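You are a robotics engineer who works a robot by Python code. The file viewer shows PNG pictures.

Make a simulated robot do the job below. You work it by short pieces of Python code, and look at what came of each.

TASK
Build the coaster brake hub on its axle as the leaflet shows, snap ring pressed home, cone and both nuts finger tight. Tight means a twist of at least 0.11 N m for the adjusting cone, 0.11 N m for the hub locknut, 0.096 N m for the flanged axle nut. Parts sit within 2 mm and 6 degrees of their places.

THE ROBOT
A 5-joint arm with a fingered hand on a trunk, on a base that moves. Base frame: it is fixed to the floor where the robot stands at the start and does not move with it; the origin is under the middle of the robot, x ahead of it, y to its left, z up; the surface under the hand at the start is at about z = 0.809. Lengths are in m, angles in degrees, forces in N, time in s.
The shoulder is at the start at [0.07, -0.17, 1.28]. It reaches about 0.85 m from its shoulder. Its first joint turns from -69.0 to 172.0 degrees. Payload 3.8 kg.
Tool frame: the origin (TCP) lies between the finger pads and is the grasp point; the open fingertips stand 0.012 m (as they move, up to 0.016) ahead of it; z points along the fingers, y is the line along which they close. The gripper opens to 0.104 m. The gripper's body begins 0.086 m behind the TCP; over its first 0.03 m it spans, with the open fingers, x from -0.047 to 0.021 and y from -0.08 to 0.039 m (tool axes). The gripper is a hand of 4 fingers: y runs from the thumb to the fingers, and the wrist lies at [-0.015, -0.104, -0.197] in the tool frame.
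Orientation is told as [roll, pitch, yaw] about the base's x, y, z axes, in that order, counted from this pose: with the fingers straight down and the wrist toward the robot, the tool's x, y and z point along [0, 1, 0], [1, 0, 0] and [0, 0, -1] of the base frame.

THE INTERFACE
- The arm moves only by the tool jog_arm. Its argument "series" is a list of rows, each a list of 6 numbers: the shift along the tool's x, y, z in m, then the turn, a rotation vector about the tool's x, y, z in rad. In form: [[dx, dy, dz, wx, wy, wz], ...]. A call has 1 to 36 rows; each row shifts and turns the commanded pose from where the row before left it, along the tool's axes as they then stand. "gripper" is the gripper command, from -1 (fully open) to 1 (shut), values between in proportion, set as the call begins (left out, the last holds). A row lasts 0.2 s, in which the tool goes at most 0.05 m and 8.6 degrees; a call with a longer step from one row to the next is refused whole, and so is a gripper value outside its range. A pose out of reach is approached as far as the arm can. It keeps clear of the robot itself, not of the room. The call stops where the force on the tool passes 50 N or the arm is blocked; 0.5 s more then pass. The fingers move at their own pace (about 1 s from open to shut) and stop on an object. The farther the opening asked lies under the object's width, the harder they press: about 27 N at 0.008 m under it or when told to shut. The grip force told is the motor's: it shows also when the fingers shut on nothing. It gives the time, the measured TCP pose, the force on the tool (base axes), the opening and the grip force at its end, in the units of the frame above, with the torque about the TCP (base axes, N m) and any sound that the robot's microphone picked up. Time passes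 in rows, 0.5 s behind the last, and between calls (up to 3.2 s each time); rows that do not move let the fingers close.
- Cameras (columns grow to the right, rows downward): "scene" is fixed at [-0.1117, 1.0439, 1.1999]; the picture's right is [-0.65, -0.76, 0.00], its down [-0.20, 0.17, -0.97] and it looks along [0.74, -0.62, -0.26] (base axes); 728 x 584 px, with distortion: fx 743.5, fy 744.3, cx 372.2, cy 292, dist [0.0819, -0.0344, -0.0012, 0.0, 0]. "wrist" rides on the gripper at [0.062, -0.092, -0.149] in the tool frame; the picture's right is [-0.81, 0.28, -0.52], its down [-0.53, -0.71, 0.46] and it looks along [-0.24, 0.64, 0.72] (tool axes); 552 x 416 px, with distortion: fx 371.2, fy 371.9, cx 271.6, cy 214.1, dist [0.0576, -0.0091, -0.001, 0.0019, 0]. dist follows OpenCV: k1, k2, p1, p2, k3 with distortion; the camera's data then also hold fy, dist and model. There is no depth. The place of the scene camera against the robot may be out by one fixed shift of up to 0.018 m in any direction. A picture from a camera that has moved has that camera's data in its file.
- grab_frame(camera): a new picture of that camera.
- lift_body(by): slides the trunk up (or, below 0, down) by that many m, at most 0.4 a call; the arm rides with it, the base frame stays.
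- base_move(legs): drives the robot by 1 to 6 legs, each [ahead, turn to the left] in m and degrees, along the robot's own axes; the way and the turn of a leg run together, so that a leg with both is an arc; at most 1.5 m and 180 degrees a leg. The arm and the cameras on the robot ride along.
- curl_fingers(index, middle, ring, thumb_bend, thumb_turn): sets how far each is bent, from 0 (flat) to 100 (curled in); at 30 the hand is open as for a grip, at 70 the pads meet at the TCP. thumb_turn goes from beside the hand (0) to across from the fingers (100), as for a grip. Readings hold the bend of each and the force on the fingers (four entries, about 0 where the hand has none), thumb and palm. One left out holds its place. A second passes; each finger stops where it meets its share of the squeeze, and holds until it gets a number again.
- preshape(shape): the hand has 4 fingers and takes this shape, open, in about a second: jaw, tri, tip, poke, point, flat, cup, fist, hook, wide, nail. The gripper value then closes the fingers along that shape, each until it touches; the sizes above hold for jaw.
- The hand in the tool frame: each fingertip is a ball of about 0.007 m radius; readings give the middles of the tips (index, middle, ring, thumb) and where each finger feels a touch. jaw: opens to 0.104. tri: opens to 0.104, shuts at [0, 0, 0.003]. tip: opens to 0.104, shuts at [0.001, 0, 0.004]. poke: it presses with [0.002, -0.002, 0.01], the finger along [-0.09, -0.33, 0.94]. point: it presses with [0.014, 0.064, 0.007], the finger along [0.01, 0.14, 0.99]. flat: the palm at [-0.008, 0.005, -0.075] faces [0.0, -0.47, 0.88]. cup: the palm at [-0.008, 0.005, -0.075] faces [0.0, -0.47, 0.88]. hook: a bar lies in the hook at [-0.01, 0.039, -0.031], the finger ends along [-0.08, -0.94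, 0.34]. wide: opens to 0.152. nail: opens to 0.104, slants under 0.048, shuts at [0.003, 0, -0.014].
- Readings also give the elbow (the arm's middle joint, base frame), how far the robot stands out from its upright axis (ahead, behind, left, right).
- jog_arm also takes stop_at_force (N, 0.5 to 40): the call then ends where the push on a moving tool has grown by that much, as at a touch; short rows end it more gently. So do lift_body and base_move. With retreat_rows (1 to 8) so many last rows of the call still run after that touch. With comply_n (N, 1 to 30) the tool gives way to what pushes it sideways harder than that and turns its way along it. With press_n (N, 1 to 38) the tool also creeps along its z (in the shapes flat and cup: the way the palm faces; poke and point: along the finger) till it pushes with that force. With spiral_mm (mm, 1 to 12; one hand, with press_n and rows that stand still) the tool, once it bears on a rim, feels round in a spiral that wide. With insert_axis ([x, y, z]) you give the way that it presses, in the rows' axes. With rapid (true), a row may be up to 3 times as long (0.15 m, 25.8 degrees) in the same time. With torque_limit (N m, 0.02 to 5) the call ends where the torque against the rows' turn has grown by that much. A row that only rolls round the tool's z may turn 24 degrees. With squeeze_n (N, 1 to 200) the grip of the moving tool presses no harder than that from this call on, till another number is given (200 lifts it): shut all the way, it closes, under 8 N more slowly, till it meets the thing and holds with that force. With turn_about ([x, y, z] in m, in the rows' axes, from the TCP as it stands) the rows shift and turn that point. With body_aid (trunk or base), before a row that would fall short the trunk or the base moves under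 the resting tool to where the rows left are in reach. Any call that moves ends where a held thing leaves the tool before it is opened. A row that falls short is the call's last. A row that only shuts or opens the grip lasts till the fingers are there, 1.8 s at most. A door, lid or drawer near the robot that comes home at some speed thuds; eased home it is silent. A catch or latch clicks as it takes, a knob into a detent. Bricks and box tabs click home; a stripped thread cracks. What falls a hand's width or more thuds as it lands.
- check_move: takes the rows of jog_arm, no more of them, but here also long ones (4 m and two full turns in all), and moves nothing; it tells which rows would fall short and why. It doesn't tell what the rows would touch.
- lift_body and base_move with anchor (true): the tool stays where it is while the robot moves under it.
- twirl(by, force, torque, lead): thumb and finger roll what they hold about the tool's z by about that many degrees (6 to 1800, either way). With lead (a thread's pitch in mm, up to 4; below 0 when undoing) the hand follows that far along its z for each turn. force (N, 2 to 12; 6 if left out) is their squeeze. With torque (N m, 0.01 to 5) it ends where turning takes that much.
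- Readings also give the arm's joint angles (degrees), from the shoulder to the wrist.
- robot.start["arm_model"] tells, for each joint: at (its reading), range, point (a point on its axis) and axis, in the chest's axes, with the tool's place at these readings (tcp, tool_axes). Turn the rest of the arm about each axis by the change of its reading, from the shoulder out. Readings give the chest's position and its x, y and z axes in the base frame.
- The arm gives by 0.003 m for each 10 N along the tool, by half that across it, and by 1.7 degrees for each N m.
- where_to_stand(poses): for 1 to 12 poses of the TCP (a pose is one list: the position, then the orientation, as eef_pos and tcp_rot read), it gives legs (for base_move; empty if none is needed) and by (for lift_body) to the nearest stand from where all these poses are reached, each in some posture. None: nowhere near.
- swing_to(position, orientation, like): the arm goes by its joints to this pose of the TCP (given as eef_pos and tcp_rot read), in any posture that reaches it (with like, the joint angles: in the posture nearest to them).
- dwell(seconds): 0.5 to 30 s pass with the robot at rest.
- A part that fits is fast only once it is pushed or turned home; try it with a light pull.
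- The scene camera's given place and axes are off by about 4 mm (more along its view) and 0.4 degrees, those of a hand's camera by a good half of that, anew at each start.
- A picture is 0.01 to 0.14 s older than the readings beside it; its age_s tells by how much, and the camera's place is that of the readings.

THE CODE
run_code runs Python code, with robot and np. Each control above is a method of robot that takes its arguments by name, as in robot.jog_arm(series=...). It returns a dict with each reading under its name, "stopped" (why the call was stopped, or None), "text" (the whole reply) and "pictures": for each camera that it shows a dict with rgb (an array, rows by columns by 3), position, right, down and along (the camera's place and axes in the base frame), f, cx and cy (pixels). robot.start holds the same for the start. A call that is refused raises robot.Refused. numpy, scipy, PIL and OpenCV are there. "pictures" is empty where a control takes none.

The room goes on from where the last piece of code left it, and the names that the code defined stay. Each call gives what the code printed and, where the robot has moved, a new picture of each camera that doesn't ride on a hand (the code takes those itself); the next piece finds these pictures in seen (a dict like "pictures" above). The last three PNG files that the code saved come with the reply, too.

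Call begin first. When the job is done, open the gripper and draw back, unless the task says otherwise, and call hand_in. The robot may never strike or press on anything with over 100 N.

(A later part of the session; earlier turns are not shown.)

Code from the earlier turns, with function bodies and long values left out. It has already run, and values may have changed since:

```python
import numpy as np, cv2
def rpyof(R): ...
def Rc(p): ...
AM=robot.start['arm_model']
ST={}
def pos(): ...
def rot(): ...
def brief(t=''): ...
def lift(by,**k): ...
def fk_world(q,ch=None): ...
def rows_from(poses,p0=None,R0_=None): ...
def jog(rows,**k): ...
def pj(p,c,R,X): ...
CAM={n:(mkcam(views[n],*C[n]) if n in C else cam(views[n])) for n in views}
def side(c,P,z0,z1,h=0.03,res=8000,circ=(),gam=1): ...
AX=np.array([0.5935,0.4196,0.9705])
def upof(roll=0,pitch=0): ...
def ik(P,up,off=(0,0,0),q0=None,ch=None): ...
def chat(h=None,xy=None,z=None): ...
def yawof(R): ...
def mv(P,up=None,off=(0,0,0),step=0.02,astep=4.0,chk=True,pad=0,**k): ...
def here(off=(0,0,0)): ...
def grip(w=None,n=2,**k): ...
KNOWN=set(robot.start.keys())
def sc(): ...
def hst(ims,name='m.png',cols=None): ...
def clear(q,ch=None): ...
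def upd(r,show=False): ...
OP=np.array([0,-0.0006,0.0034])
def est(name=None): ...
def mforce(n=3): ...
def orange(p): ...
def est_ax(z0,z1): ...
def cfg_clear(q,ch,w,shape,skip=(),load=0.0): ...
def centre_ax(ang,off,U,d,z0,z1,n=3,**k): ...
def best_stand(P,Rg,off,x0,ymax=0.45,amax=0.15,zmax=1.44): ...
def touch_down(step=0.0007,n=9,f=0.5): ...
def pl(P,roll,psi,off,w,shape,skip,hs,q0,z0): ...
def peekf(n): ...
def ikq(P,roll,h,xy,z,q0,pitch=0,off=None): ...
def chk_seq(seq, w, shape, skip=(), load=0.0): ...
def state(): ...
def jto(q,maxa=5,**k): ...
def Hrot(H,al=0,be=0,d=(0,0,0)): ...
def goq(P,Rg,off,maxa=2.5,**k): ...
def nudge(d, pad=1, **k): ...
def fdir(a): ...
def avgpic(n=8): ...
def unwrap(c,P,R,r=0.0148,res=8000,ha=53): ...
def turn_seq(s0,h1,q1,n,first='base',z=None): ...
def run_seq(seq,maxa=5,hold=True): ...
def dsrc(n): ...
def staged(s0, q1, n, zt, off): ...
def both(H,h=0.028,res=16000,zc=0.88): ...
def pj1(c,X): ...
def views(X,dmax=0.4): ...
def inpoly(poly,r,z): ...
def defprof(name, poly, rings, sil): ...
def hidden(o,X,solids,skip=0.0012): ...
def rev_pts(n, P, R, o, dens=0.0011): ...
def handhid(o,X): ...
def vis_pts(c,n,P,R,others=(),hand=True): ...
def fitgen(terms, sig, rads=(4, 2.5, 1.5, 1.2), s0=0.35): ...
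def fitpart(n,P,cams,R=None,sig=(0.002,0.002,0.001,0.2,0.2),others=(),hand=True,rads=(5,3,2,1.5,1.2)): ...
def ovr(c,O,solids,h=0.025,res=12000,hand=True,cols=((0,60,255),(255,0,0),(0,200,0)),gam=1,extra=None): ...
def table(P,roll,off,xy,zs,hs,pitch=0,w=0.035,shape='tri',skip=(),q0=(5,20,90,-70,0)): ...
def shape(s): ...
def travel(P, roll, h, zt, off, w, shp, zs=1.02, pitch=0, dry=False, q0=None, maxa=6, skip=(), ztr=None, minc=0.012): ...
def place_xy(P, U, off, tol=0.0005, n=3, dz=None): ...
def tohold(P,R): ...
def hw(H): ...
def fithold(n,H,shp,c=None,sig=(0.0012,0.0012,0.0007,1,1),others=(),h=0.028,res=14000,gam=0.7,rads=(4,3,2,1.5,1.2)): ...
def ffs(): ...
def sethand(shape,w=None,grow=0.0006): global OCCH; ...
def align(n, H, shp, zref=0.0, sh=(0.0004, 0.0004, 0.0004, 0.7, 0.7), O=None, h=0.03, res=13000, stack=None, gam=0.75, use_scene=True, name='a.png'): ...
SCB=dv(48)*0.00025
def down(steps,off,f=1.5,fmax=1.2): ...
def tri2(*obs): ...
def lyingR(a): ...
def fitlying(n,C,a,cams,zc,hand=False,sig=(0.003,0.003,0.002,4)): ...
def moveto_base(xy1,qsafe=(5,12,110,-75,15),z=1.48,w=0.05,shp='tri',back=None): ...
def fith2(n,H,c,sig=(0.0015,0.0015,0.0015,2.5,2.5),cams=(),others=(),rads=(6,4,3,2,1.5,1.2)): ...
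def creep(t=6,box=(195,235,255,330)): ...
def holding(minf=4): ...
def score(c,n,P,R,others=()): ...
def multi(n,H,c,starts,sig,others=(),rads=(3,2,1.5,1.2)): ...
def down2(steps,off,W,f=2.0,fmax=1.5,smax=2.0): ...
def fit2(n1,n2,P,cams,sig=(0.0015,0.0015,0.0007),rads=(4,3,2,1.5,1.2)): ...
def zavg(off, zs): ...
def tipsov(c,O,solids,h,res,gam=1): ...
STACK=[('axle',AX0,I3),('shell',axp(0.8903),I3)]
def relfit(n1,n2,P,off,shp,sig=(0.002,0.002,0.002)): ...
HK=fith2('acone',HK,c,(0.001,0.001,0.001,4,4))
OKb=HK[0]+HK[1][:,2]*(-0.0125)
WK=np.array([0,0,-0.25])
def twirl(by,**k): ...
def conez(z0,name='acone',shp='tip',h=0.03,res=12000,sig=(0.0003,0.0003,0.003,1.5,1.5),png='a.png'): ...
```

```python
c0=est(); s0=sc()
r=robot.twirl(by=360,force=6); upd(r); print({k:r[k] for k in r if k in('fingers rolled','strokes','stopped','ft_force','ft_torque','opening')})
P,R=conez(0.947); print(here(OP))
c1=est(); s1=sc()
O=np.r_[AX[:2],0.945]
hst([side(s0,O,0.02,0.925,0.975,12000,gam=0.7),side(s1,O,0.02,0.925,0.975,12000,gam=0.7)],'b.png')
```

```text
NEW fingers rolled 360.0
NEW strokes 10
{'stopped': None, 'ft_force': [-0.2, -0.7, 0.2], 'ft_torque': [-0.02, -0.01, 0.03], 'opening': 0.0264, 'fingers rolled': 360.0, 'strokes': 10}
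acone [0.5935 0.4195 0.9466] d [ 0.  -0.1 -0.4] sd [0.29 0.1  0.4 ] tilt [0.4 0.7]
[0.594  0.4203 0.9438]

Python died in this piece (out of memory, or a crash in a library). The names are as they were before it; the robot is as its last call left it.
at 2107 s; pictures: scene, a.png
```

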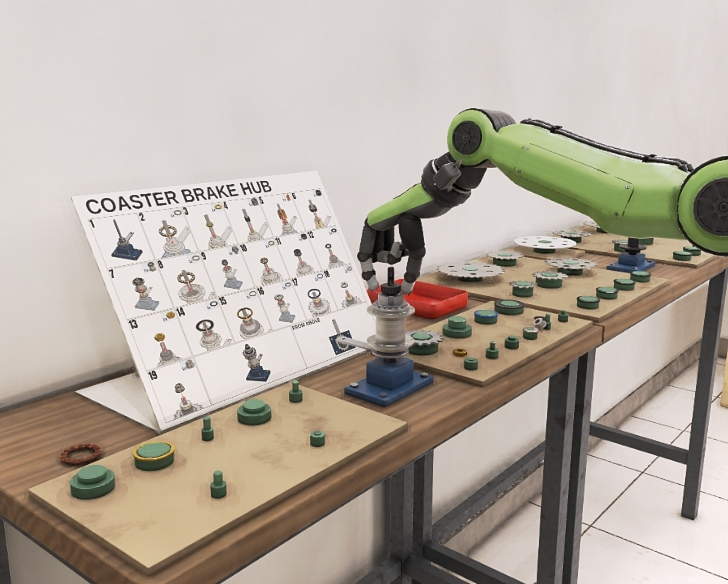

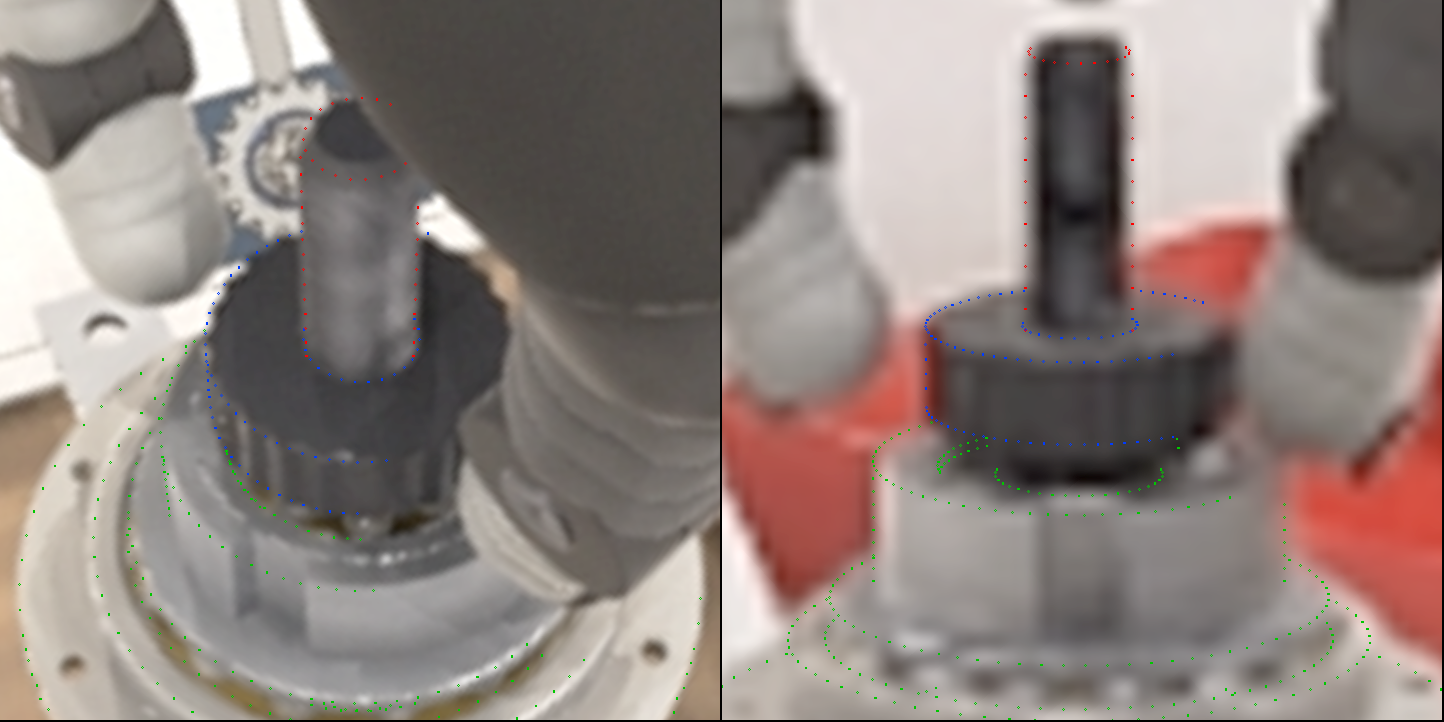

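```python
jog([[0]*6]*2); brief()
KNOWN|={'fingers rolled','strokes'} if isinstance(KNOWN,set) else KNOWN
def tw(by,**k):
    r=robot.twirl(by=by,**k); upd(r)
    print({k_:r[k_] for k_ in r if k_ not in ('text','pictures','joint angles','elbow','chest axes','chest position','stands out','trunk travel left (down, up)','robot x, y, heading','shape','tcp_rot','stops so far')})
    return r
r=tw(360,force=6,lead=1.0,torque=0.15)
P,R=conez(0.9452); print(here(OP))
```

```text
t 2107.6 p [0.5938, 0.4201, 0.9477] rpy [0.1, -3.7, 17.0] F [0.2, 0.4, -0.2] T [0.01, -0.03, -0.01] op 0.0288 g 0.0 q [14.6, -4.6, 91.8, -66.0, -6.8] base [0.0047, 0.4262, 10.7] cz 1.4061
{'stopped': None, 'time': 2132.1, 'eef_pos': [0.594, 0.4203, 0.9472], 'ft_force': [-0.7, 0.5, -0.1], 'mean force': [0.02, 0.09, 0.05], 'ft_torque': [-0.05, 0.01, -0.04], 'opening': 0.0253, 'grip_force': 0.1, 'bend': [60.0, 94.0, 96.0, 63.0, 100.0], 'finger forces': [0.0, 0.0, 0.0, 0.0, 0.0, 0.0], 'fingertips': [[0.0092, 0.0196, 0.0043], [-0.0086, -0.0034, -0.0492], [-0.0248, -0.0074, -0.0576], [-0.0084, -0.02, 0.0028]], 'fingers rolled': 361.0, 'strokes': 11}
acone [0.5935 0.4196 0.9453] d [-0.   0.   0.1] sd [0.28 0.09 0.42] tilt [-0.7  0.4]
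[0.5942 0.4201 0.9429]
at 2132 s; pictures: scene, a.png
```

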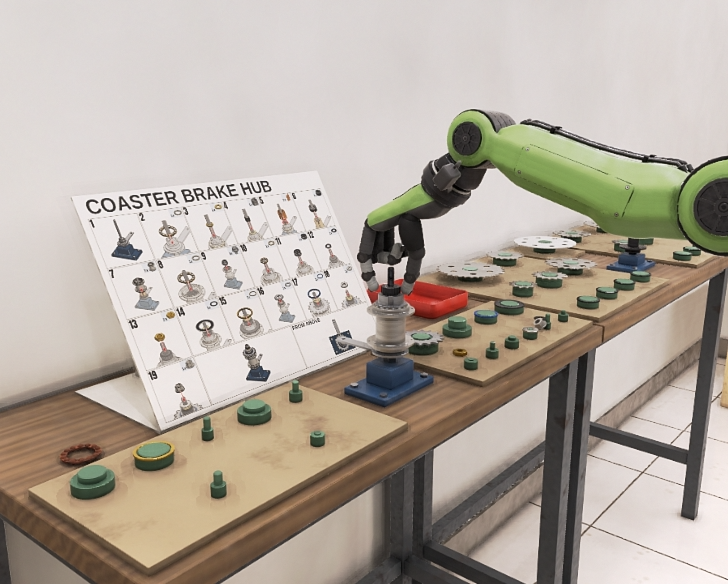

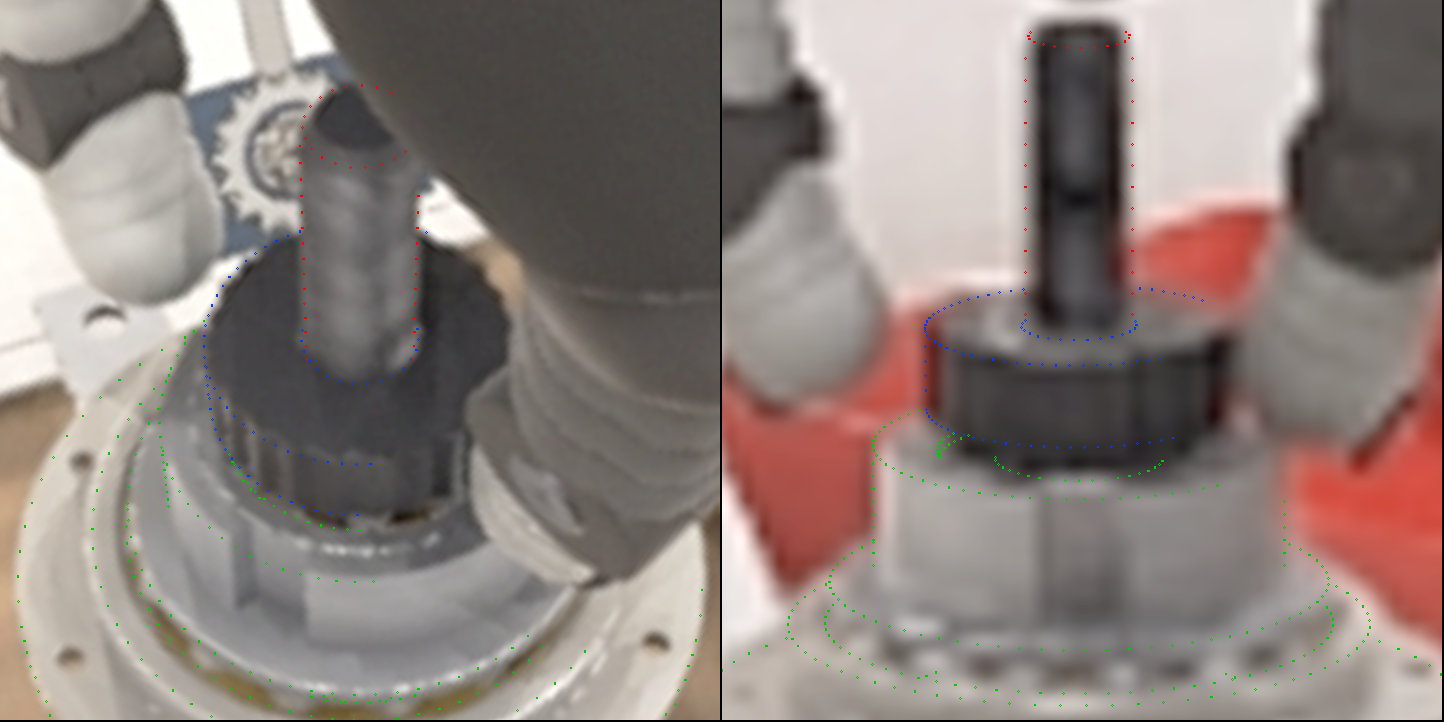

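```python
r=tw(360,force=6,lead=0.7,torque=0.15)
P,R=conez(0.944); print(here(OP))
```

```text
STOPPED: it turns too hard, or the strokes slip, at about 0.05 N m
{'stopped': 'it turns too hard, or the strokes slip, at about 0.05 N m', 'time': 2167.2, 'eef_pos': [0.5909, 0.4356, 0.9531], 'ft_force': [0.1, 0.4, 0.4], 'ft_torque': [0.01, 0.02, 0.02], 'opening': 0.0412, 'grip_force': 0.1, 'bend': [53.0, 93.0, 95.0, 55.0, 100.0], 'finger forces': [0.0, 0.0, 0.1, 0.0, 0.0, 0.0], 'fingertips': [[0.0001, 0.0283, 0.004], [-0.0089, -0.0041, -0.0484], [-0.0249, -0.0076, -0.0553], [-0.0003, -0.0306, 0.0032]], 'fingers rolled': 70.0, 'strokes': 2}
acone [0.5935 0.4196 0.9447] d [-0.   0.   0.7] sd [0.29 0.12 0.45] tilt [-0.2 -0.6]
[0.5908 0.4349 0.9501]
at 2167 s; pictures: scene, a.png
```

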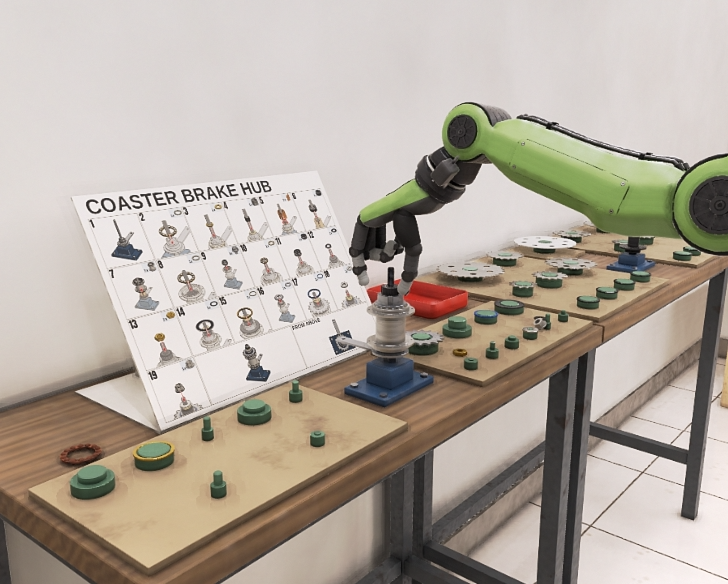

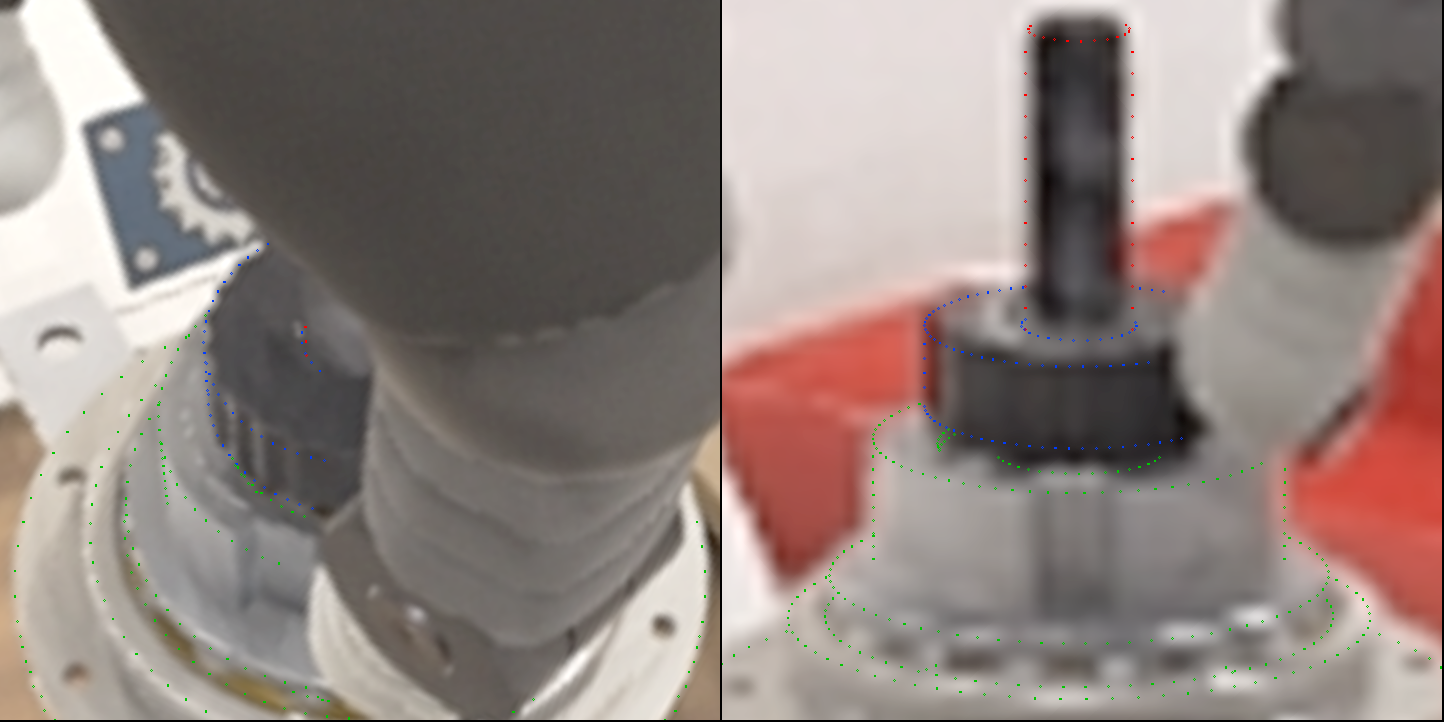

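```python
print(r['text'])
lift(0.035,stop_at_force=3); brief()
Pa=np.r_[AX[:2],0.985]
mv(Pa,upof(0,-1.5),OP,1); brief()
c=place_xy(Pa,upof(0,-1.5),OP)
P,R=conez(0.9447,h=0.045,res=8000)
P,R=fitpart('driver',np.r_[AX[:2],0.935],[est()],others=STACK[:2]+[('acone',P,R)],sig=(0.0006,0.0006,0.002,1,1))
print(AM if not isinstance(AM,dict) else {k:AM[k] for k in AM})
dsrc('ik'); dsrc('ik6'); dsrc('mv'); dsrc('goq'); dsrc('exact'); dsrc('jto')
```

```text
time: 2167.2
eef_pos: [0.5909, 0.4356, 0.9531]
tcp_rot: [-0.6, -3.9, 20.2]
ft_force: [0.1, 0.4, 0.4]
ft_torque: [0.01, 0.02, 0.02]
opening: 0.0412
grip_force: 0.1
shape: tip
bend: [53.0, 93.0, 95.0, 55.0, 100.0]
finger forces: [0.0, 0.0, 0.1, 0.0, 0.0, 0.0]
fingertips: [[0.0001, 0.0283, 0.004], [-0.0089, -0.0041, -0.0484], [-0.0249, -0.0076, -0.0553], [-0.0003, -0.0306, 0.0032]]
joint angles: [14.8, -6.4, 0.0, 92.5, 0.0, -67.0, -10.3]
elbow: [0.2107, 0.327, 1.086]
trunk travel left (down, up): [-0.858, 0.082]
robot x, y, heading: [0.0047, 0.4262, 10.7]
stands out: [0.626, 0.272, 0.309, 0.309]
chest position: [0.0051, 0.4241, 1.4061]
chest axes: [[0.9827, 0.1853, 0.0], [-0.1853, 0.9827, -0.0001], [0.0, 0.0001, 1.0]]
stops so far: 1
fingers rolled: 70.0
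strokes: 2
stopped: it turns too hard, or the strokes slip, at about 0.05 N m
 t 2169.8 p [0.5912, 0.4352, 0.9878] rpy [-0.6, -3.7, 20.2] F [0.4, 0.2, -0.7] T [0.02, 0.0, 0.0] op 0.0412 g 0.0 q [14.8, -6.4, 92.5, -67.0, -10.3] base [0.0047, 0.4262, 10.7] cz 1.4402
 t 2170.4 p [0.5931, 0.4204, 0.9894] rpy [0.0, -1.9, 17.5] F [-0.4, -0.1, 0.0] T [0.03, 0.01, 0.02] op 0.0412 g 0.1 q [15.9, -4.6, 92.3, -69.7, -7.0] base [0.0047, 0.4262, 10.7] cz 1.4408
acone [0.5933 0.4196 0.9446] d [-0.2 -0.  -0.1] sd [0.26 0.11 0.53] tilt [ 0.2 -0.2]
driver [0.5935 0.4198 0.9351] d [0.  0.2 0.1] sd [0.32 0.11 0.7 ] tilt [-0.1 -0. ]
{'at': [56.24, 0.18, 0.0, 95.16, 0.0, -114.4, -0.06], 'range': [[-66.0, 170.0], [-23.0, 147.0], [0.0, 0.0], [2.0, 144.0], [0.0, 0.0], [-115.0, 115.0], [-172.0, 172.0]], 'point': [[0.0699, -0.1003, 0.0001], [0.0699, -0.1694, 0.0001], [0.1546, -0.1698, -0.0565], [0.3687, -0.1705, -0.1639], [0.4381, -0.1706, -0.0985], [0.5304, -0.1705, 0.0708], [0.5635, -0.1707, 0.0269]], 'axis': [[0.0, -1.0, 0.0001], [-0.5556, -0.0001, -0.8314], [0.0, 0.0, 0.0], [-0.0026, -1.0, 0.0019], [0.0, 0.0, 0.0], [-0.0026, -1.0, 0.0019], [0.6019, -0.0031, -0.7985]], 'slides': [False, False, False, False, False, False, False], 'tcp': [0.6349, -0.1562, -0.1265], 'tool_axes': [[0.0017, 1.0, -0.0026], [1.0, -0.0017, 0.0001], [0.0001, -0.0026, -1.0]]}
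ik : ch ? ; chest () =>('c', 'A'); A T np array P float () c - @ np array off float () A T EZ @ ez off pc up <code> =>f; least_squares f np clip q0 ? qnow () q0 LO 1.01 + HI 1.01 - () LO 1 + HI 1 - 57 1e-06 1e-09 ('bounds', 'x_scale', 'xtol', 'ftol') () =>s; s x np linalg norm s fun () A fk_chest s x () 1 [] @ ret
ik6 : _rod EZ np radians h () () np array P float () A P R off xy <code> =>f; np r_ LO 1.5 + 85 [] =>lo; np r_ HI 1.5 - zhi [] =>hi; -7 lo 1 least_squares f np clip np r_ ('q0', 'z0') 100 * [] lo 0.1 + hi 0.1 - () ('lo', 'hi') 1e-06 1e-08 40 ('bounds', 'xtol', 'ftol', 'max_nfev') () =>s; s x None 5 s x 5 [] 100 / np linalg norm s fun () ret
mv : plan ('P', 'up') ('off', 'step') ('astep', 'chk') () 0 6 * pad * + =>rows; range 0 len rows () 36 () =>i; jog ('rows', 'i') i 36 + k () =>r; r stopped [] ? ; r ret ; ret
goq : state () =>('h', 'xy'); =>('z', 'q'); ik6 ('P', 'Rg') ('off', 'h') ('xy', 'q') z () =>('q1', 'z1'); =>e; e 0.002 bool(<) ? e () ('z1', 'z') 0.0003 + bool(>) ? lift ('z1', 'z') - k () ; jto ('q1', 'maxa') k () =>r; ('z1', 'z') 0.0003 - bool(<) ? lift z1 chest () 0 [] 2 [] - k () =>r; r ret
exact : cur () =>('t', 'Rt'); np array off () =>off; chest () 0 [] =>c0; heading () =>h; ik6 ('t', 'Rt') off @ + ('Rt', 'off') ('h', 'c0') None 2 qnow () c0 2 [] () =>('qa', 'za'); =>ea; ik6 ('P', 'Rg') ('off', 'h') c0 None 2 ('qa', 'za') () =>('qb', 'zb'); =>eb; ea 0.002 bool(<) ? eb 0.002 bool(<) ? ('ea', 'eb') () ('zb', 'za') - =>dz; abs dz () 0.08 bool(<) ? dz () chat ('h', 'c0') None 2 za () =>ch; n ? ; int max 1 np ceil np abs ('qb', 'qa') - () max () 4 / () () () =>m; range 1 m 1 + () =>i; fk_world ('qa', 'qb') qa - i * m / + ch () ; =>poses; =>i; rows_from poses fk_world qa ch () () () 0 6 * + =>rows; max dz 0 () lift_first + =>pre; pre 0.0003 bool(>) ? lift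 pre () ; jog rows () ; abs dz pre - () 0.0003 bool(>) ? lift dz pre - () ; quiet ? print dz round dz 4 () qb round 1 () () ; ; =>i;
jto : qrows np array q float () 0.03 maxa ('maxd', 'maxa') () 0 [] =>rows; range 0 len rows () 36 () =>i; jog ('rows', 'i') i 36 + k () =>r; r get stopped () ? print STOP r stopped [] () ; r ; ret ; ret
at 2170 s; pictures: scene, a.png
```

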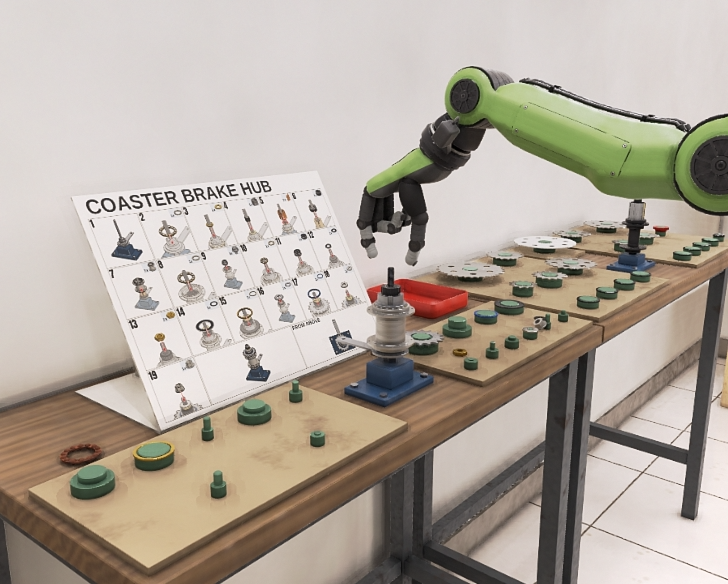

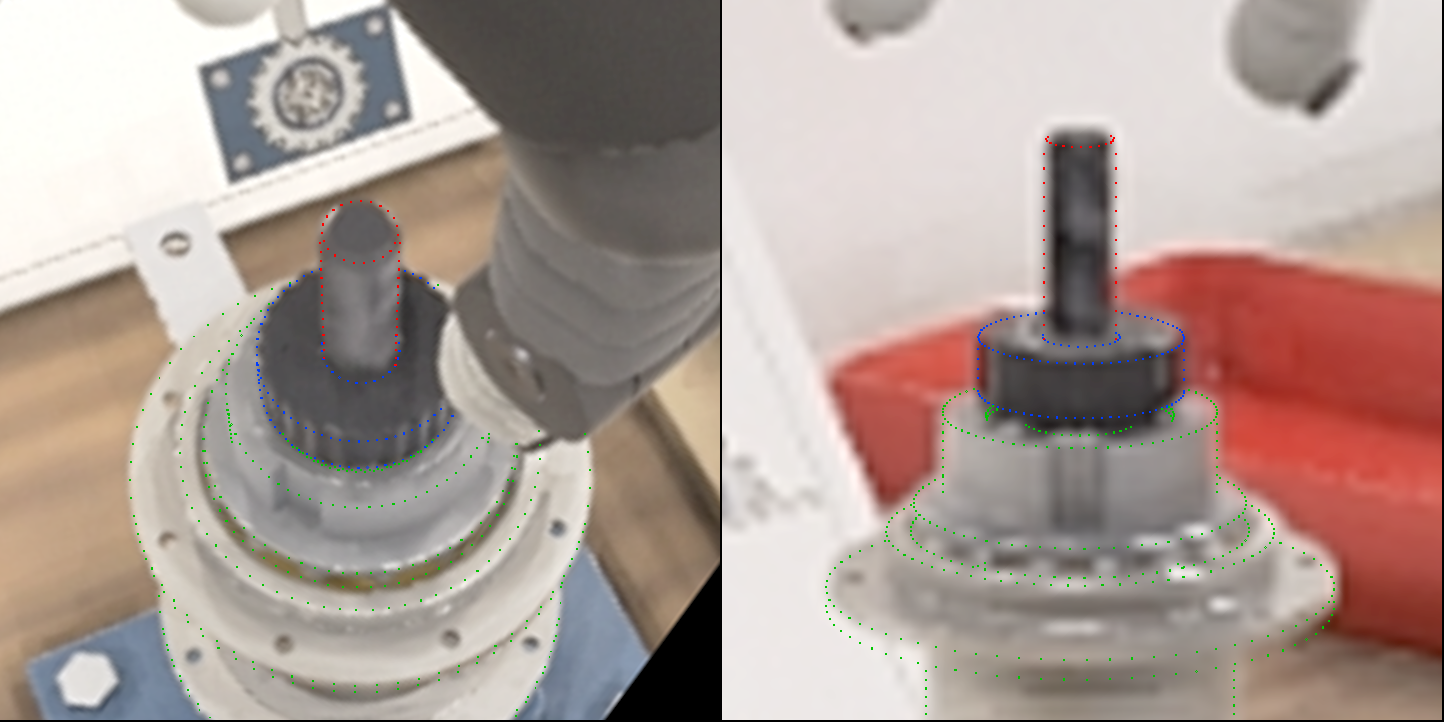

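```python
Pg=np.r_[AX[:2],0.9425]
OPg=np.array([0,-0.0012,0.0035])
h0,xy,z0,q=state()
for roll in (-10,-5,0,5,10,15,20,25,30):
    q1,e,R1=ik(Pg,upof(roll,-3.0),OPg,q,chat(h0,xy,1.405))
    p,R=fk_world(q1,chat(h0,xy,1.405))
    ax_t=R.T@(np.r_[AX[:2],0.9705]-p)
    print(roll,round(yawof(R1),1),np.round(q1,1),round(e,5),'pinch yaw',round(np.degrees(np.arctan2(R[1,1],R[0,1])),1),'pinch slope',round(np.degrees(np.arcsin(R[2,1])),1),'axle tip in tool',np.round(ax_t*1e3,1),clear(q1,chat(h0,xy,1.405)))
Ts=[]
for i in range(8):
    r_=robot.dwell(seconds=0.5); upd(r_); Ts.append(r_['ft_torque'])
print(np.array(Ts)); print(r_['text'])
dsrc('plan'); dsrc('qrows'); dsrc('rows_from')
```

```text
-10 30.8 [ 14.4  -5.8  92.  -65.8 -23.9] 0.0 pinch yaw 30.8 pinch slope 3.0 axle tip in tool [ -4.9   0.3 -24. ] (0.073, 'wrist-axle')
-5 24.1 [ 14.8  -5.2  91.7 -66.6 -15.5] 0.0 pinch yaw 24.1 pinch slope 3.0 axle tip in tool [ -2.4   0.3 -24.4] (0.073, 'wrist-axle')
0 17.1 [ 14.8  -4.6  91.7 -66.8  -6.9] 0.0 pinch yaw 17.1 pinch slope 3.0 axle tip in tool [  0.    0.3 -24.5] (0.073, 'wrist-axle')
5 10.1 [ 14.3  -4.   92.  -66.3   1.7] 0.0 pinch yaw 10.1 pinch slope 3.0 axle tip in tool [  2.4   0.3 -24.4] (0.074, 'wrist-axle')
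10 3.3 [ 13.3  -3.5  92.7 -65.1  10.1] 0.0 pinch yaw 3.3 pinch slope 3.0 axle tip in tool [  4.9   0.3 -24. ] (0.074, 'wrist-axle')
15 -3.2 [ 12.   -3.1  93.5 -63.2  18.1] 0.0 pinch yaw -3.2 pinch slope 3.0 axle tip in tool [  7.2   0.3 -23.5] (0.075, 'wrist-axle')
20 -9.1 [ 10.5  -2.8  94.3 -60.7  25.5] 0.0 pinch yaw -9.1 pinch slope 3.0 axle tip in tool [  9.6   0.3 -22.8] (0.076, 'wrist-axle')
25 -14.4 [  8.7  -2.5  95.  -57.5  32.3] 0.0 pinch yaw -14.4 pinch slope 3.0 axle tip in tool [ 11.8   0.3 -21.8] (0.077, 'wrist-axle')
30 -19.1 [  6.8  -2.3  95.5 -53.6  38.6] 0.0 pinch yaw -19.1 pinch slope 3.0 axle tip in tool [ 14.    0.3 -20.7] (0.079, 'wrist-axle')
[[-0.01 -0.02  0.  ]
 [ 0.01 -0.01  0.  ]
 [ 0.01  0.02  0.01]
 [-0.01  0.02  0.02]
 [-0.03  0.    0.01]
 [ 0.   -0.03  0.01]
 [-0.03  0.01  0.01]
 [-0.02  0.02  0.  ]]
time: 2174.5
eef_pos: [0.5928, 0.4205, 0.9895]
tcp_rot: [-0.1, -1.9, 17.5]
ft_force: [0.0, 0.7, -0.5]
mean force: [-0.03, 0.13, 0.19]
ft_torque: [-0.02, 0.02, 0.0]
opening: 0.0412
grip_force: 0.1
shape: tip
bend: [53.0, 93.0, 95.0, 55.0, 100.0]
finger forces: [0.0, 0.0, 0.0, 0.1, 0.0, 0.0]
fingertips: [[0.0001, 0.0283, 0.004], [-0.0089, -0.0041, -0.0484], [-0.0249, -0.0076, -0.0553], [-0.0003, -0.0306, 0.0032]]
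joint angles: [15.9, -4.6, 0.0, 92.3, 0.0, -69.6, -7.0]
elbow: [0.219, 0.3212, 1.1225]
trunk travel left (down, up): [-0.893, 0.047]
robot x, y, heading: [0.0047, 0.4262, 10.7]
stands out: [0.627, 0.272, 0.309, 0.309]
chest position: [0.0046, 0.4248, 1.4389]
chest axes: [[0.9827, 0.1853, 0.0], [-0.1853, 0.9827, 0.0001], [0.0001, -0.0001, 1.0]]
stops so far: 1
plan : _plan0 ('P', 'up') ('off', 'step') ('astep', 'chk') () =>rows; np array P float () np array off float () np linalg norm np array P () here off () - () EST get time () ST time [] == EST goal rows ret
qrows : np array q0 ? qnow () q0 float () Q =>q; np array q float () ; =>q; + =>Q; Q 0 [] =>D; zip Q None -1 Q 1 None () =>('a', 'b'); int np ceil np abs ('b', 'a') - () max () 0.25 / () () 1 + =>('n', 'D'); np linspace 0 1 n 1 + () 1 None =>('s', 'a'); ('b', 'a') - s * + ; =>s; += =>D; ; D =>q; fk_world q () ; =>W; =>q; 0 zip W None -1 W 1 None () =>('a', 'b'); max np linalg norm b 0 [] a 0 [] - () maxd / np degrees Rot from_matrix a 1 [] T b 1 [] @ () magnitude () () maxa / () ; =>b; =>a; + =>ds; np cumsum ds () =>('s', 's'); -1 [] =>L; int np ceil L () () ease ? 2 0 + =>n; np ones n () =>v; ease ? n 4 bool(>) ? 0.33 v 0 -1 0.67 v 1 -2 np cumsum v () v sum () / L * =>ss; np array D () =>D; np array ss =>x; range 5 () =>k; np interp x ('s', 'D') None None k [] () ; =>k; ; =>k; =>x; () =>QQ; QQ =>q; fk_world q () ; =>poses; =>q; rows_from poses W 0 [] () () QQ poses ret ; =>q; ; =>s; ; =>q; ; =>b; =>a; ; =>k; ; =>k; =>x; ; =>q;
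rows_from : p0 ? pos () p0 =>('p', 'R0_'); ? rot () R0_ =>R; =>rows; poses =>('P', 'Q'); rows append np r_ R T ('P', 'p') - @ Rot from_matrix R T Q @ () as_rotvec () [] =>x; float x () ; =>x; () ; ('P', 'Q') =>('R', 'p'); ; rows ret ; =>x;
at 2174 s; pictures: scene
```

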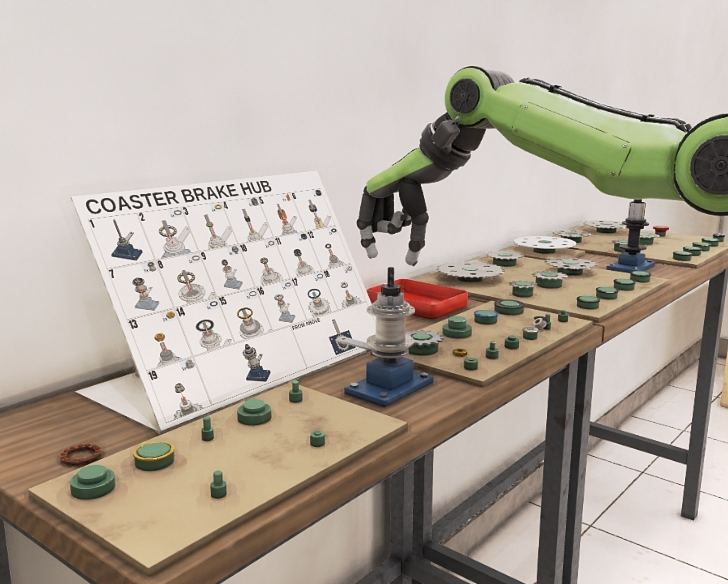

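```python
def mtorque(n=5):
    Ts=[];Fs=[]
    for i in range(n):
        r_=robot.dwell(seconds=0.5); upd(r_); Ts.append(r_['ft_torque']); Fs.append(r_['mean force'])
    return np.mean(Ts,0),np.mean(Fs,0)
def twist_rows(r0,r1,P,off,pitch,n=1):
    h0,xy,z0,q=state(); ch=chat(h0,xy,z0); poses=[]
    for r_ in np.linspace(r0,r1,n+1):
        q,e,_=ik(np.array(P,float),upof(r_,pitch),np.array(off),q,ch); assert e<1e-3
        poses.append(fk_world(q,ch))
    return rows_from(poses[1:],*poses[0])
def axcentre(off,U,z,shp,stack,n=2):
    # centre the tool point over the axle, using the stack as seen
    for i in range(n):
        c=place_xy(np.r_[AX[:2],z],U,off)
    return c
U3=upof(0,-3.0)
grip(0.034,n=3)
mv(np.r_[AX[:2],0.985],U3,OPg,1)
c=place_xy(np.r_[AX[:2],0.985],U3,OPg); print(here(OPg))
m=zavg(OPg,[0.02,0.01,0.005,0.004])
P,R=conez(0.9446); print(here(OPg))
```

```text
[0.5939 0.4202 0.9844]
avg [0.5937 0.42   0.9457] [0.2 0.1 0.3]
acone [0.5935 0.4195 0.9458] d [-0.  -0.1  1.2] sd [0.28 0.09 0.4 ] tilt [0.1 1.3]
[0.5934 0.4202 0.9456]
at 2183 s; pictures: scene, a.png
```

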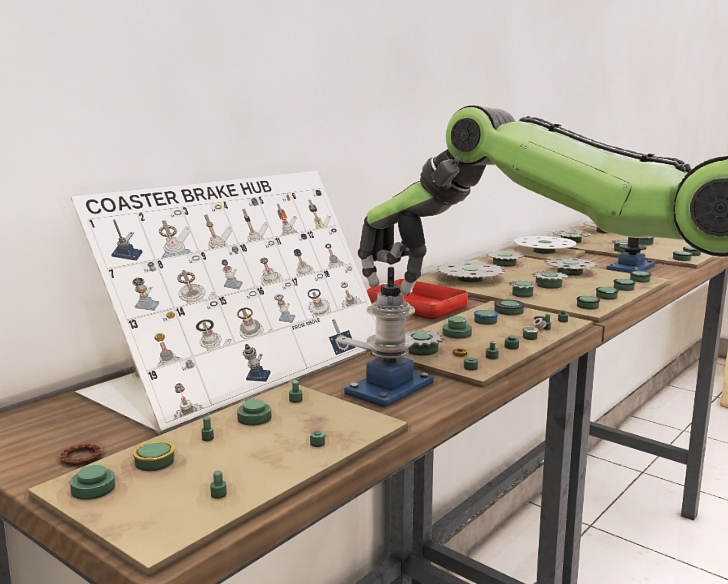

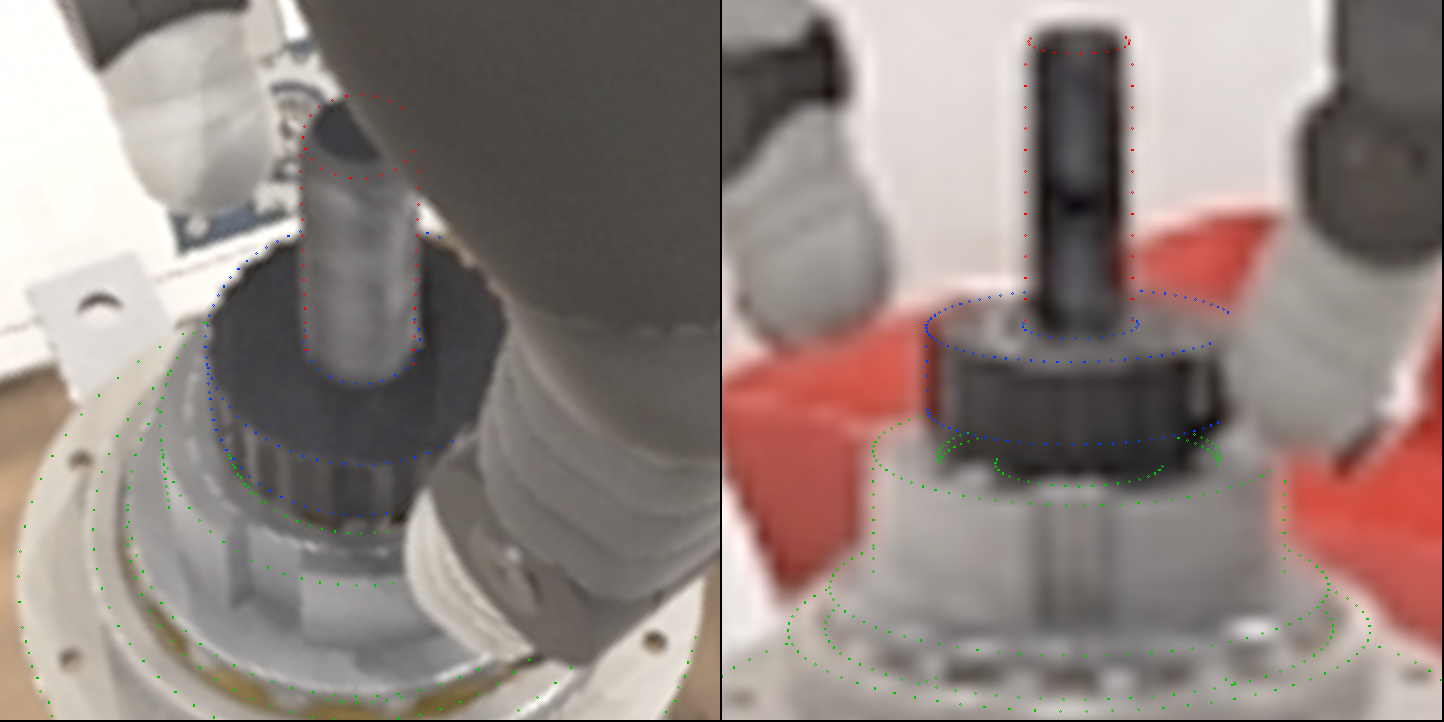

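```python
lift(-0.0023,stop_at_force=2); print(mforce(),ST['finger forces'])
grip(None,n=6,squeeze_n=6); print(mforce(),ST['finger forces'],ST.get('touch'),ST['fingertips'])
grip(None,n=5,squeeze_n=14); print(mforce(),ST['finger forces'],ST.get('touch'),ST['fingertips'],ST['opening'])
print(mtorque())
P,R=conez(0.945); print(here(OPg))
```

```text
[0.08 0.07 0.04] [0.0, 0.1, 0.0, 0.0, 0.1, 0.1]
[-0.57 -0.09  0.  ] [5.1, 0.1, 0.0, 0.0, 5.5, 0.0] [[-0.0005, 0.0119, 0.0041], None, None, [-0.0008, -0.0139, 0.0037]] [[-0.0003, 0.0174, 0.0041], [-0.0077, -0.0022, -0.0577], [-0.0256, -0.0053, -0.0667], [0.0001, -0.0182, 0.0032]]
[-0.98  0.88  0.37] [13.0, 0.0, 0.0, 0.0, 13.7, 0.0] [[-0.0005, 0.0122, 0.0038], None, None, [-0.0006, -0.0132, 0.0033]] [[0.0001, 0.0156, 0.0042], [-0.0077, -0.0022, -0.0577], [-0.0252, -0.0046, -0.0654], [0.0001, -0.0182, 0.0038]] 0.02
(array([-0.006,  0.004, -0.006]), array([-1.1  ,  0.978,  0.046]))
acone [0.5935 0.4197 0.9453] d [-0.   0.1  0.3] sd [0.28 0.09 0.42] tilt [-0.2  1.1]
[0.5932 0.4202 0.9431]
at 2191 s; pictures: scene, a.png
```

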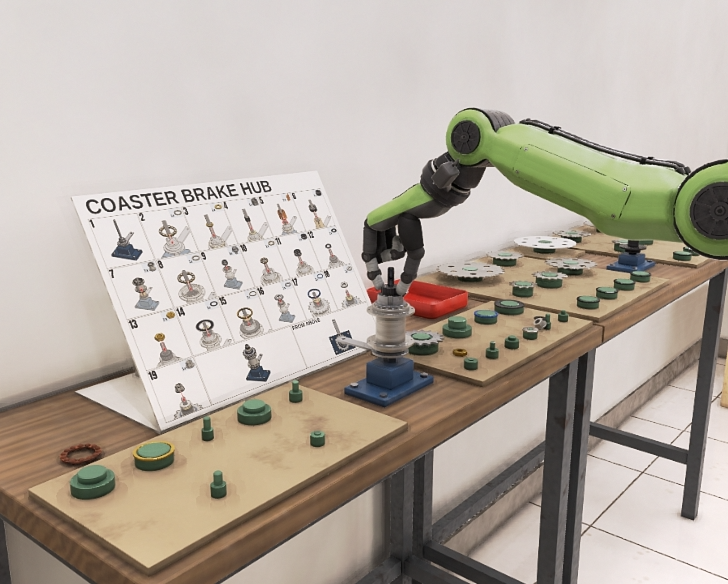

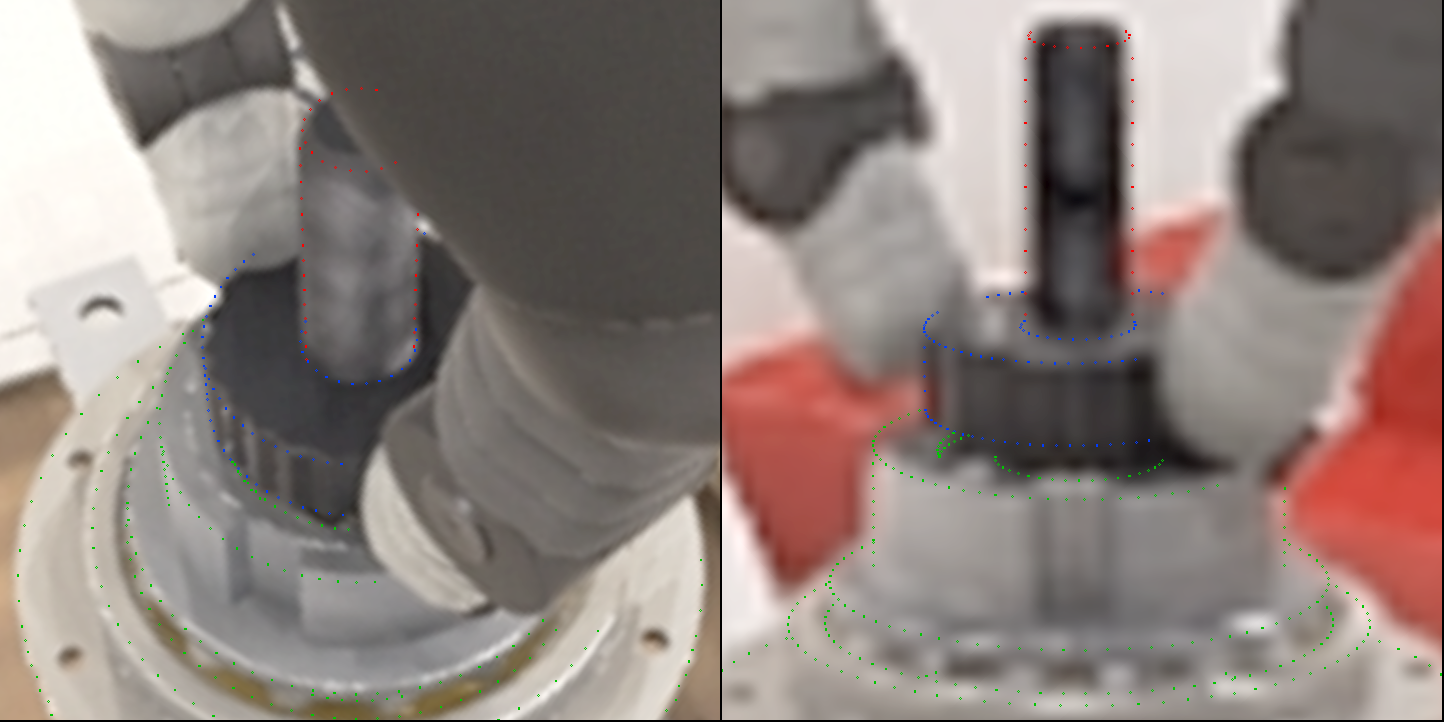

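```python
TW={'roll':0.0}
def twist(P,off,pitch,Tgoal,rmax=22,dr=2.0,Fmax=9,n=4):
    log=[]
    while TW['roll']<rmax-1e-6:
        rows=twist_rows(TW['roll'],TW['roll']+dr,P,off,pitch)
        r_=jog(rows+[[0]*6]); TW['roll']+=dr
        T,F=mtorque(n)
        # torque about the axle
        lever=np.array(P)-pos(); Ta=T-np.cross(lever,F)
        print('roll %.1f psi %.1f Tz %.3f'%(TW['roll'],yawof(rot()),Ta[2]),'T',np.round(T,2),'F',np.round(F,1),ST['finger forces'][0],ST['finger forces'][4],np.round(np.array(ST['fingertips'])[[0,3]]*1e3,1).tolist(),np.round(here(off),4))
        log.append(Ta[2])
        if Ta[2]>=Tgoal or np.linalg.norm(F)>Fmax or r_['stopped']: break
    return log
CAM['tw0']=est()
log=twist(Pg,OPg,-3.0,0.15,rmax=12)
P,R=conez(0.945); print(here(OPg),ST.get('touch'))
```

```text
roll 2.0 psi 14.2 Tz -0.001 T [ 0.02  0.01 -0.  ] F [-1.4  0.3  0.1] 12.8 14.4 [[0.1, 15.6, 4.2], [0.1, -18.2, 3.8]] [0.5935 0.4207 0.9429]
roll 4.0 psi 11.3 Tz 0.019 T [0.01 0.02 0.02] F [-2.3  0.9  0.3] 13.0 14.8 [[0.1, 15.6, 4.2], [-0.6, -17.6, 3.5]] [0.5936 0.4209 0.943 ]
roll 6.0 psi 8.5 Tz 0.085 T [-0.01  0.01  0.08] F [-0.8  1.7  0.2] 12.7 13.6 [[0.1, 15.6, 4.2], [-0.6, -17.6, 3.5]] [0.5932 0.4207 0.9432]
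roll 8.0 psi 5.9 Tz 0.133 T [-0.01  0.02  0.13] F [-1.4 -0.3  0.1] 12.6 14.1 [[0.1, 15.6, 4.2], [0.0, -17.4, 3.3]] [0.5939 0.4204 0.9431]
roll 10.0 psi 3.3 Tz 0.105 T [ 0.01 -0.    0.11] F [-0.9 -0.2  0.1] 13.1 14.3 [[0.1, 15.6, 4.2], [0.0, -17.4, 3.3]] [0.5938 0.4206 0.9431]
roll 12.0 psi 0.5 Tz 0.014 T [0.02 0.01 0.02] F [-0.4  5.   0.2] 13.1 14.1 [[0.1, 15.6, 4.2], [3.2, -16.4, 2.4]] [0.5923 0.4214 0.9441]
acone [0.5935 0.4194 0.9456] d [ 0.  -0.2  0.6] sd [0.28 0.1  0.51] tilt [0.1 0.4]
[0.5931 0.4218 0.9437] [[0.0002, 0.0115, 0.0034], None, None, [0.0007, -0.0124, 0.0027]]
at 2207 s; pictures: scene, a.png
```

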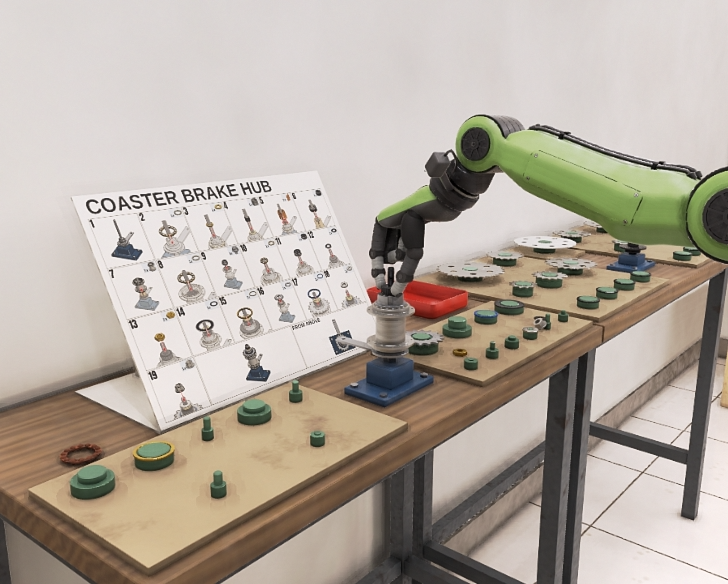

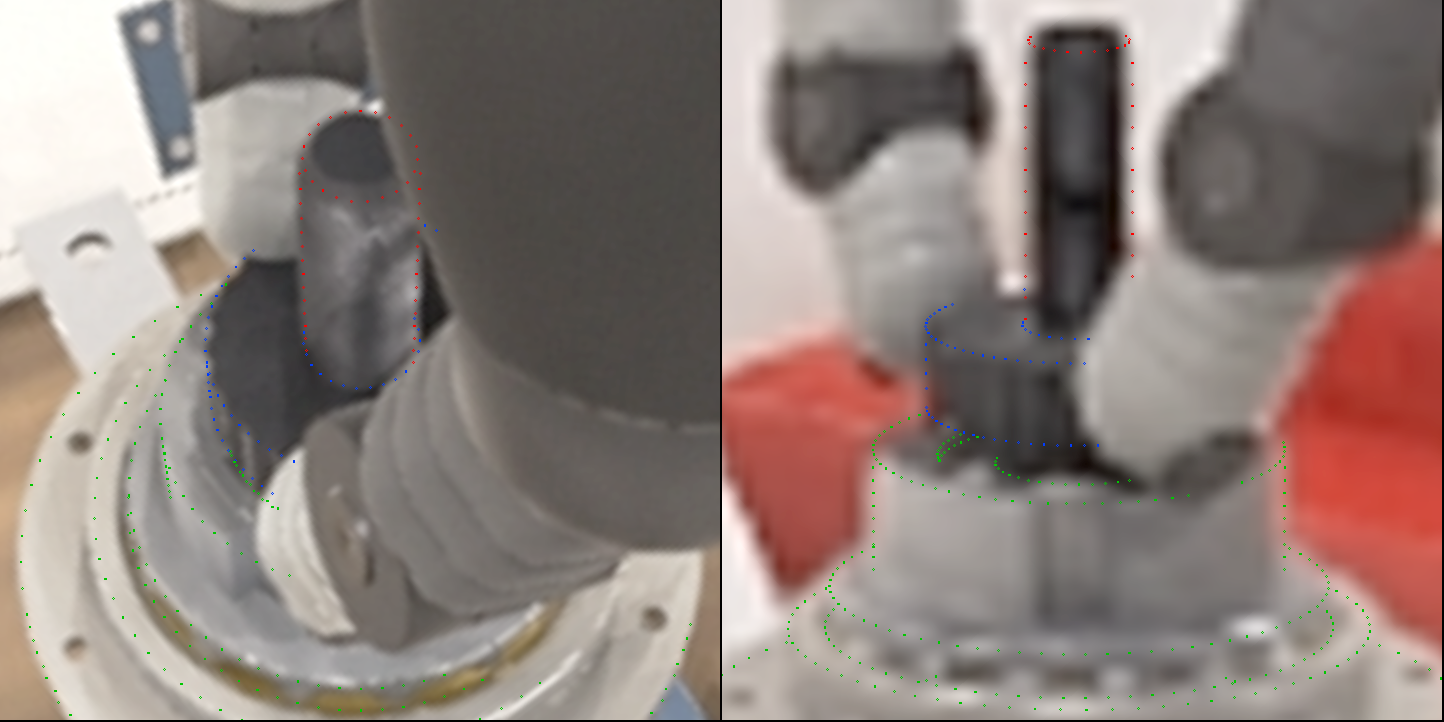

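```python
grip(None,n=3,squeeze_n=4)
grip(0.034,n=4); print(ST['finger forces'],mforce())
jog(twist_rows(TW['roll'],0,Pg,OPg,-3.0,n=5)+[[0]*6]); TW['roll']=0
c=est(); print(here(OPg),rpyof(rot()))
def unroll(c,z0,z1,r,a0=100,a1=260,res=12000,C=None):
    C=AX if C is None else C
    a=np.radians(np.arange(a0,a1,np.degrees(1/(res*r)))); z=np.arange(z1,z0,-1/res)
    A,Z=np.meshgrid(a,z); X=np.stack([C[0]+r*np.cos(A),C[1]+r*np.sin(A),Z],-1)
    uv=pj(c,np.array(c['position']),Rc(c),X).astype(np.float32)
    im=cv2.remap(c['rgb'],uv[...,0],uv[...,1],cv2.INTER_CUBIC)
    return (255*np.clip(im/255.*2.2,0,1)**0.8).astype(np.uint8)
ims=[unroll(k,0.937,0.947,0.0128,90,220,res=30000) for k in (CAM['tw0'],c)]
hst(ims,'a.png',cols=1)
CAM['tw1']=c
```

```text
[0.1, 0.0, 0.0, 0.1, 0.0, 0.0] [0.11 0.09 0.12]
[0.5933 0.4205 0.9436] [ 0.2 -2.9 17. ]
at 2213 s; pictures: scene, a.png
```

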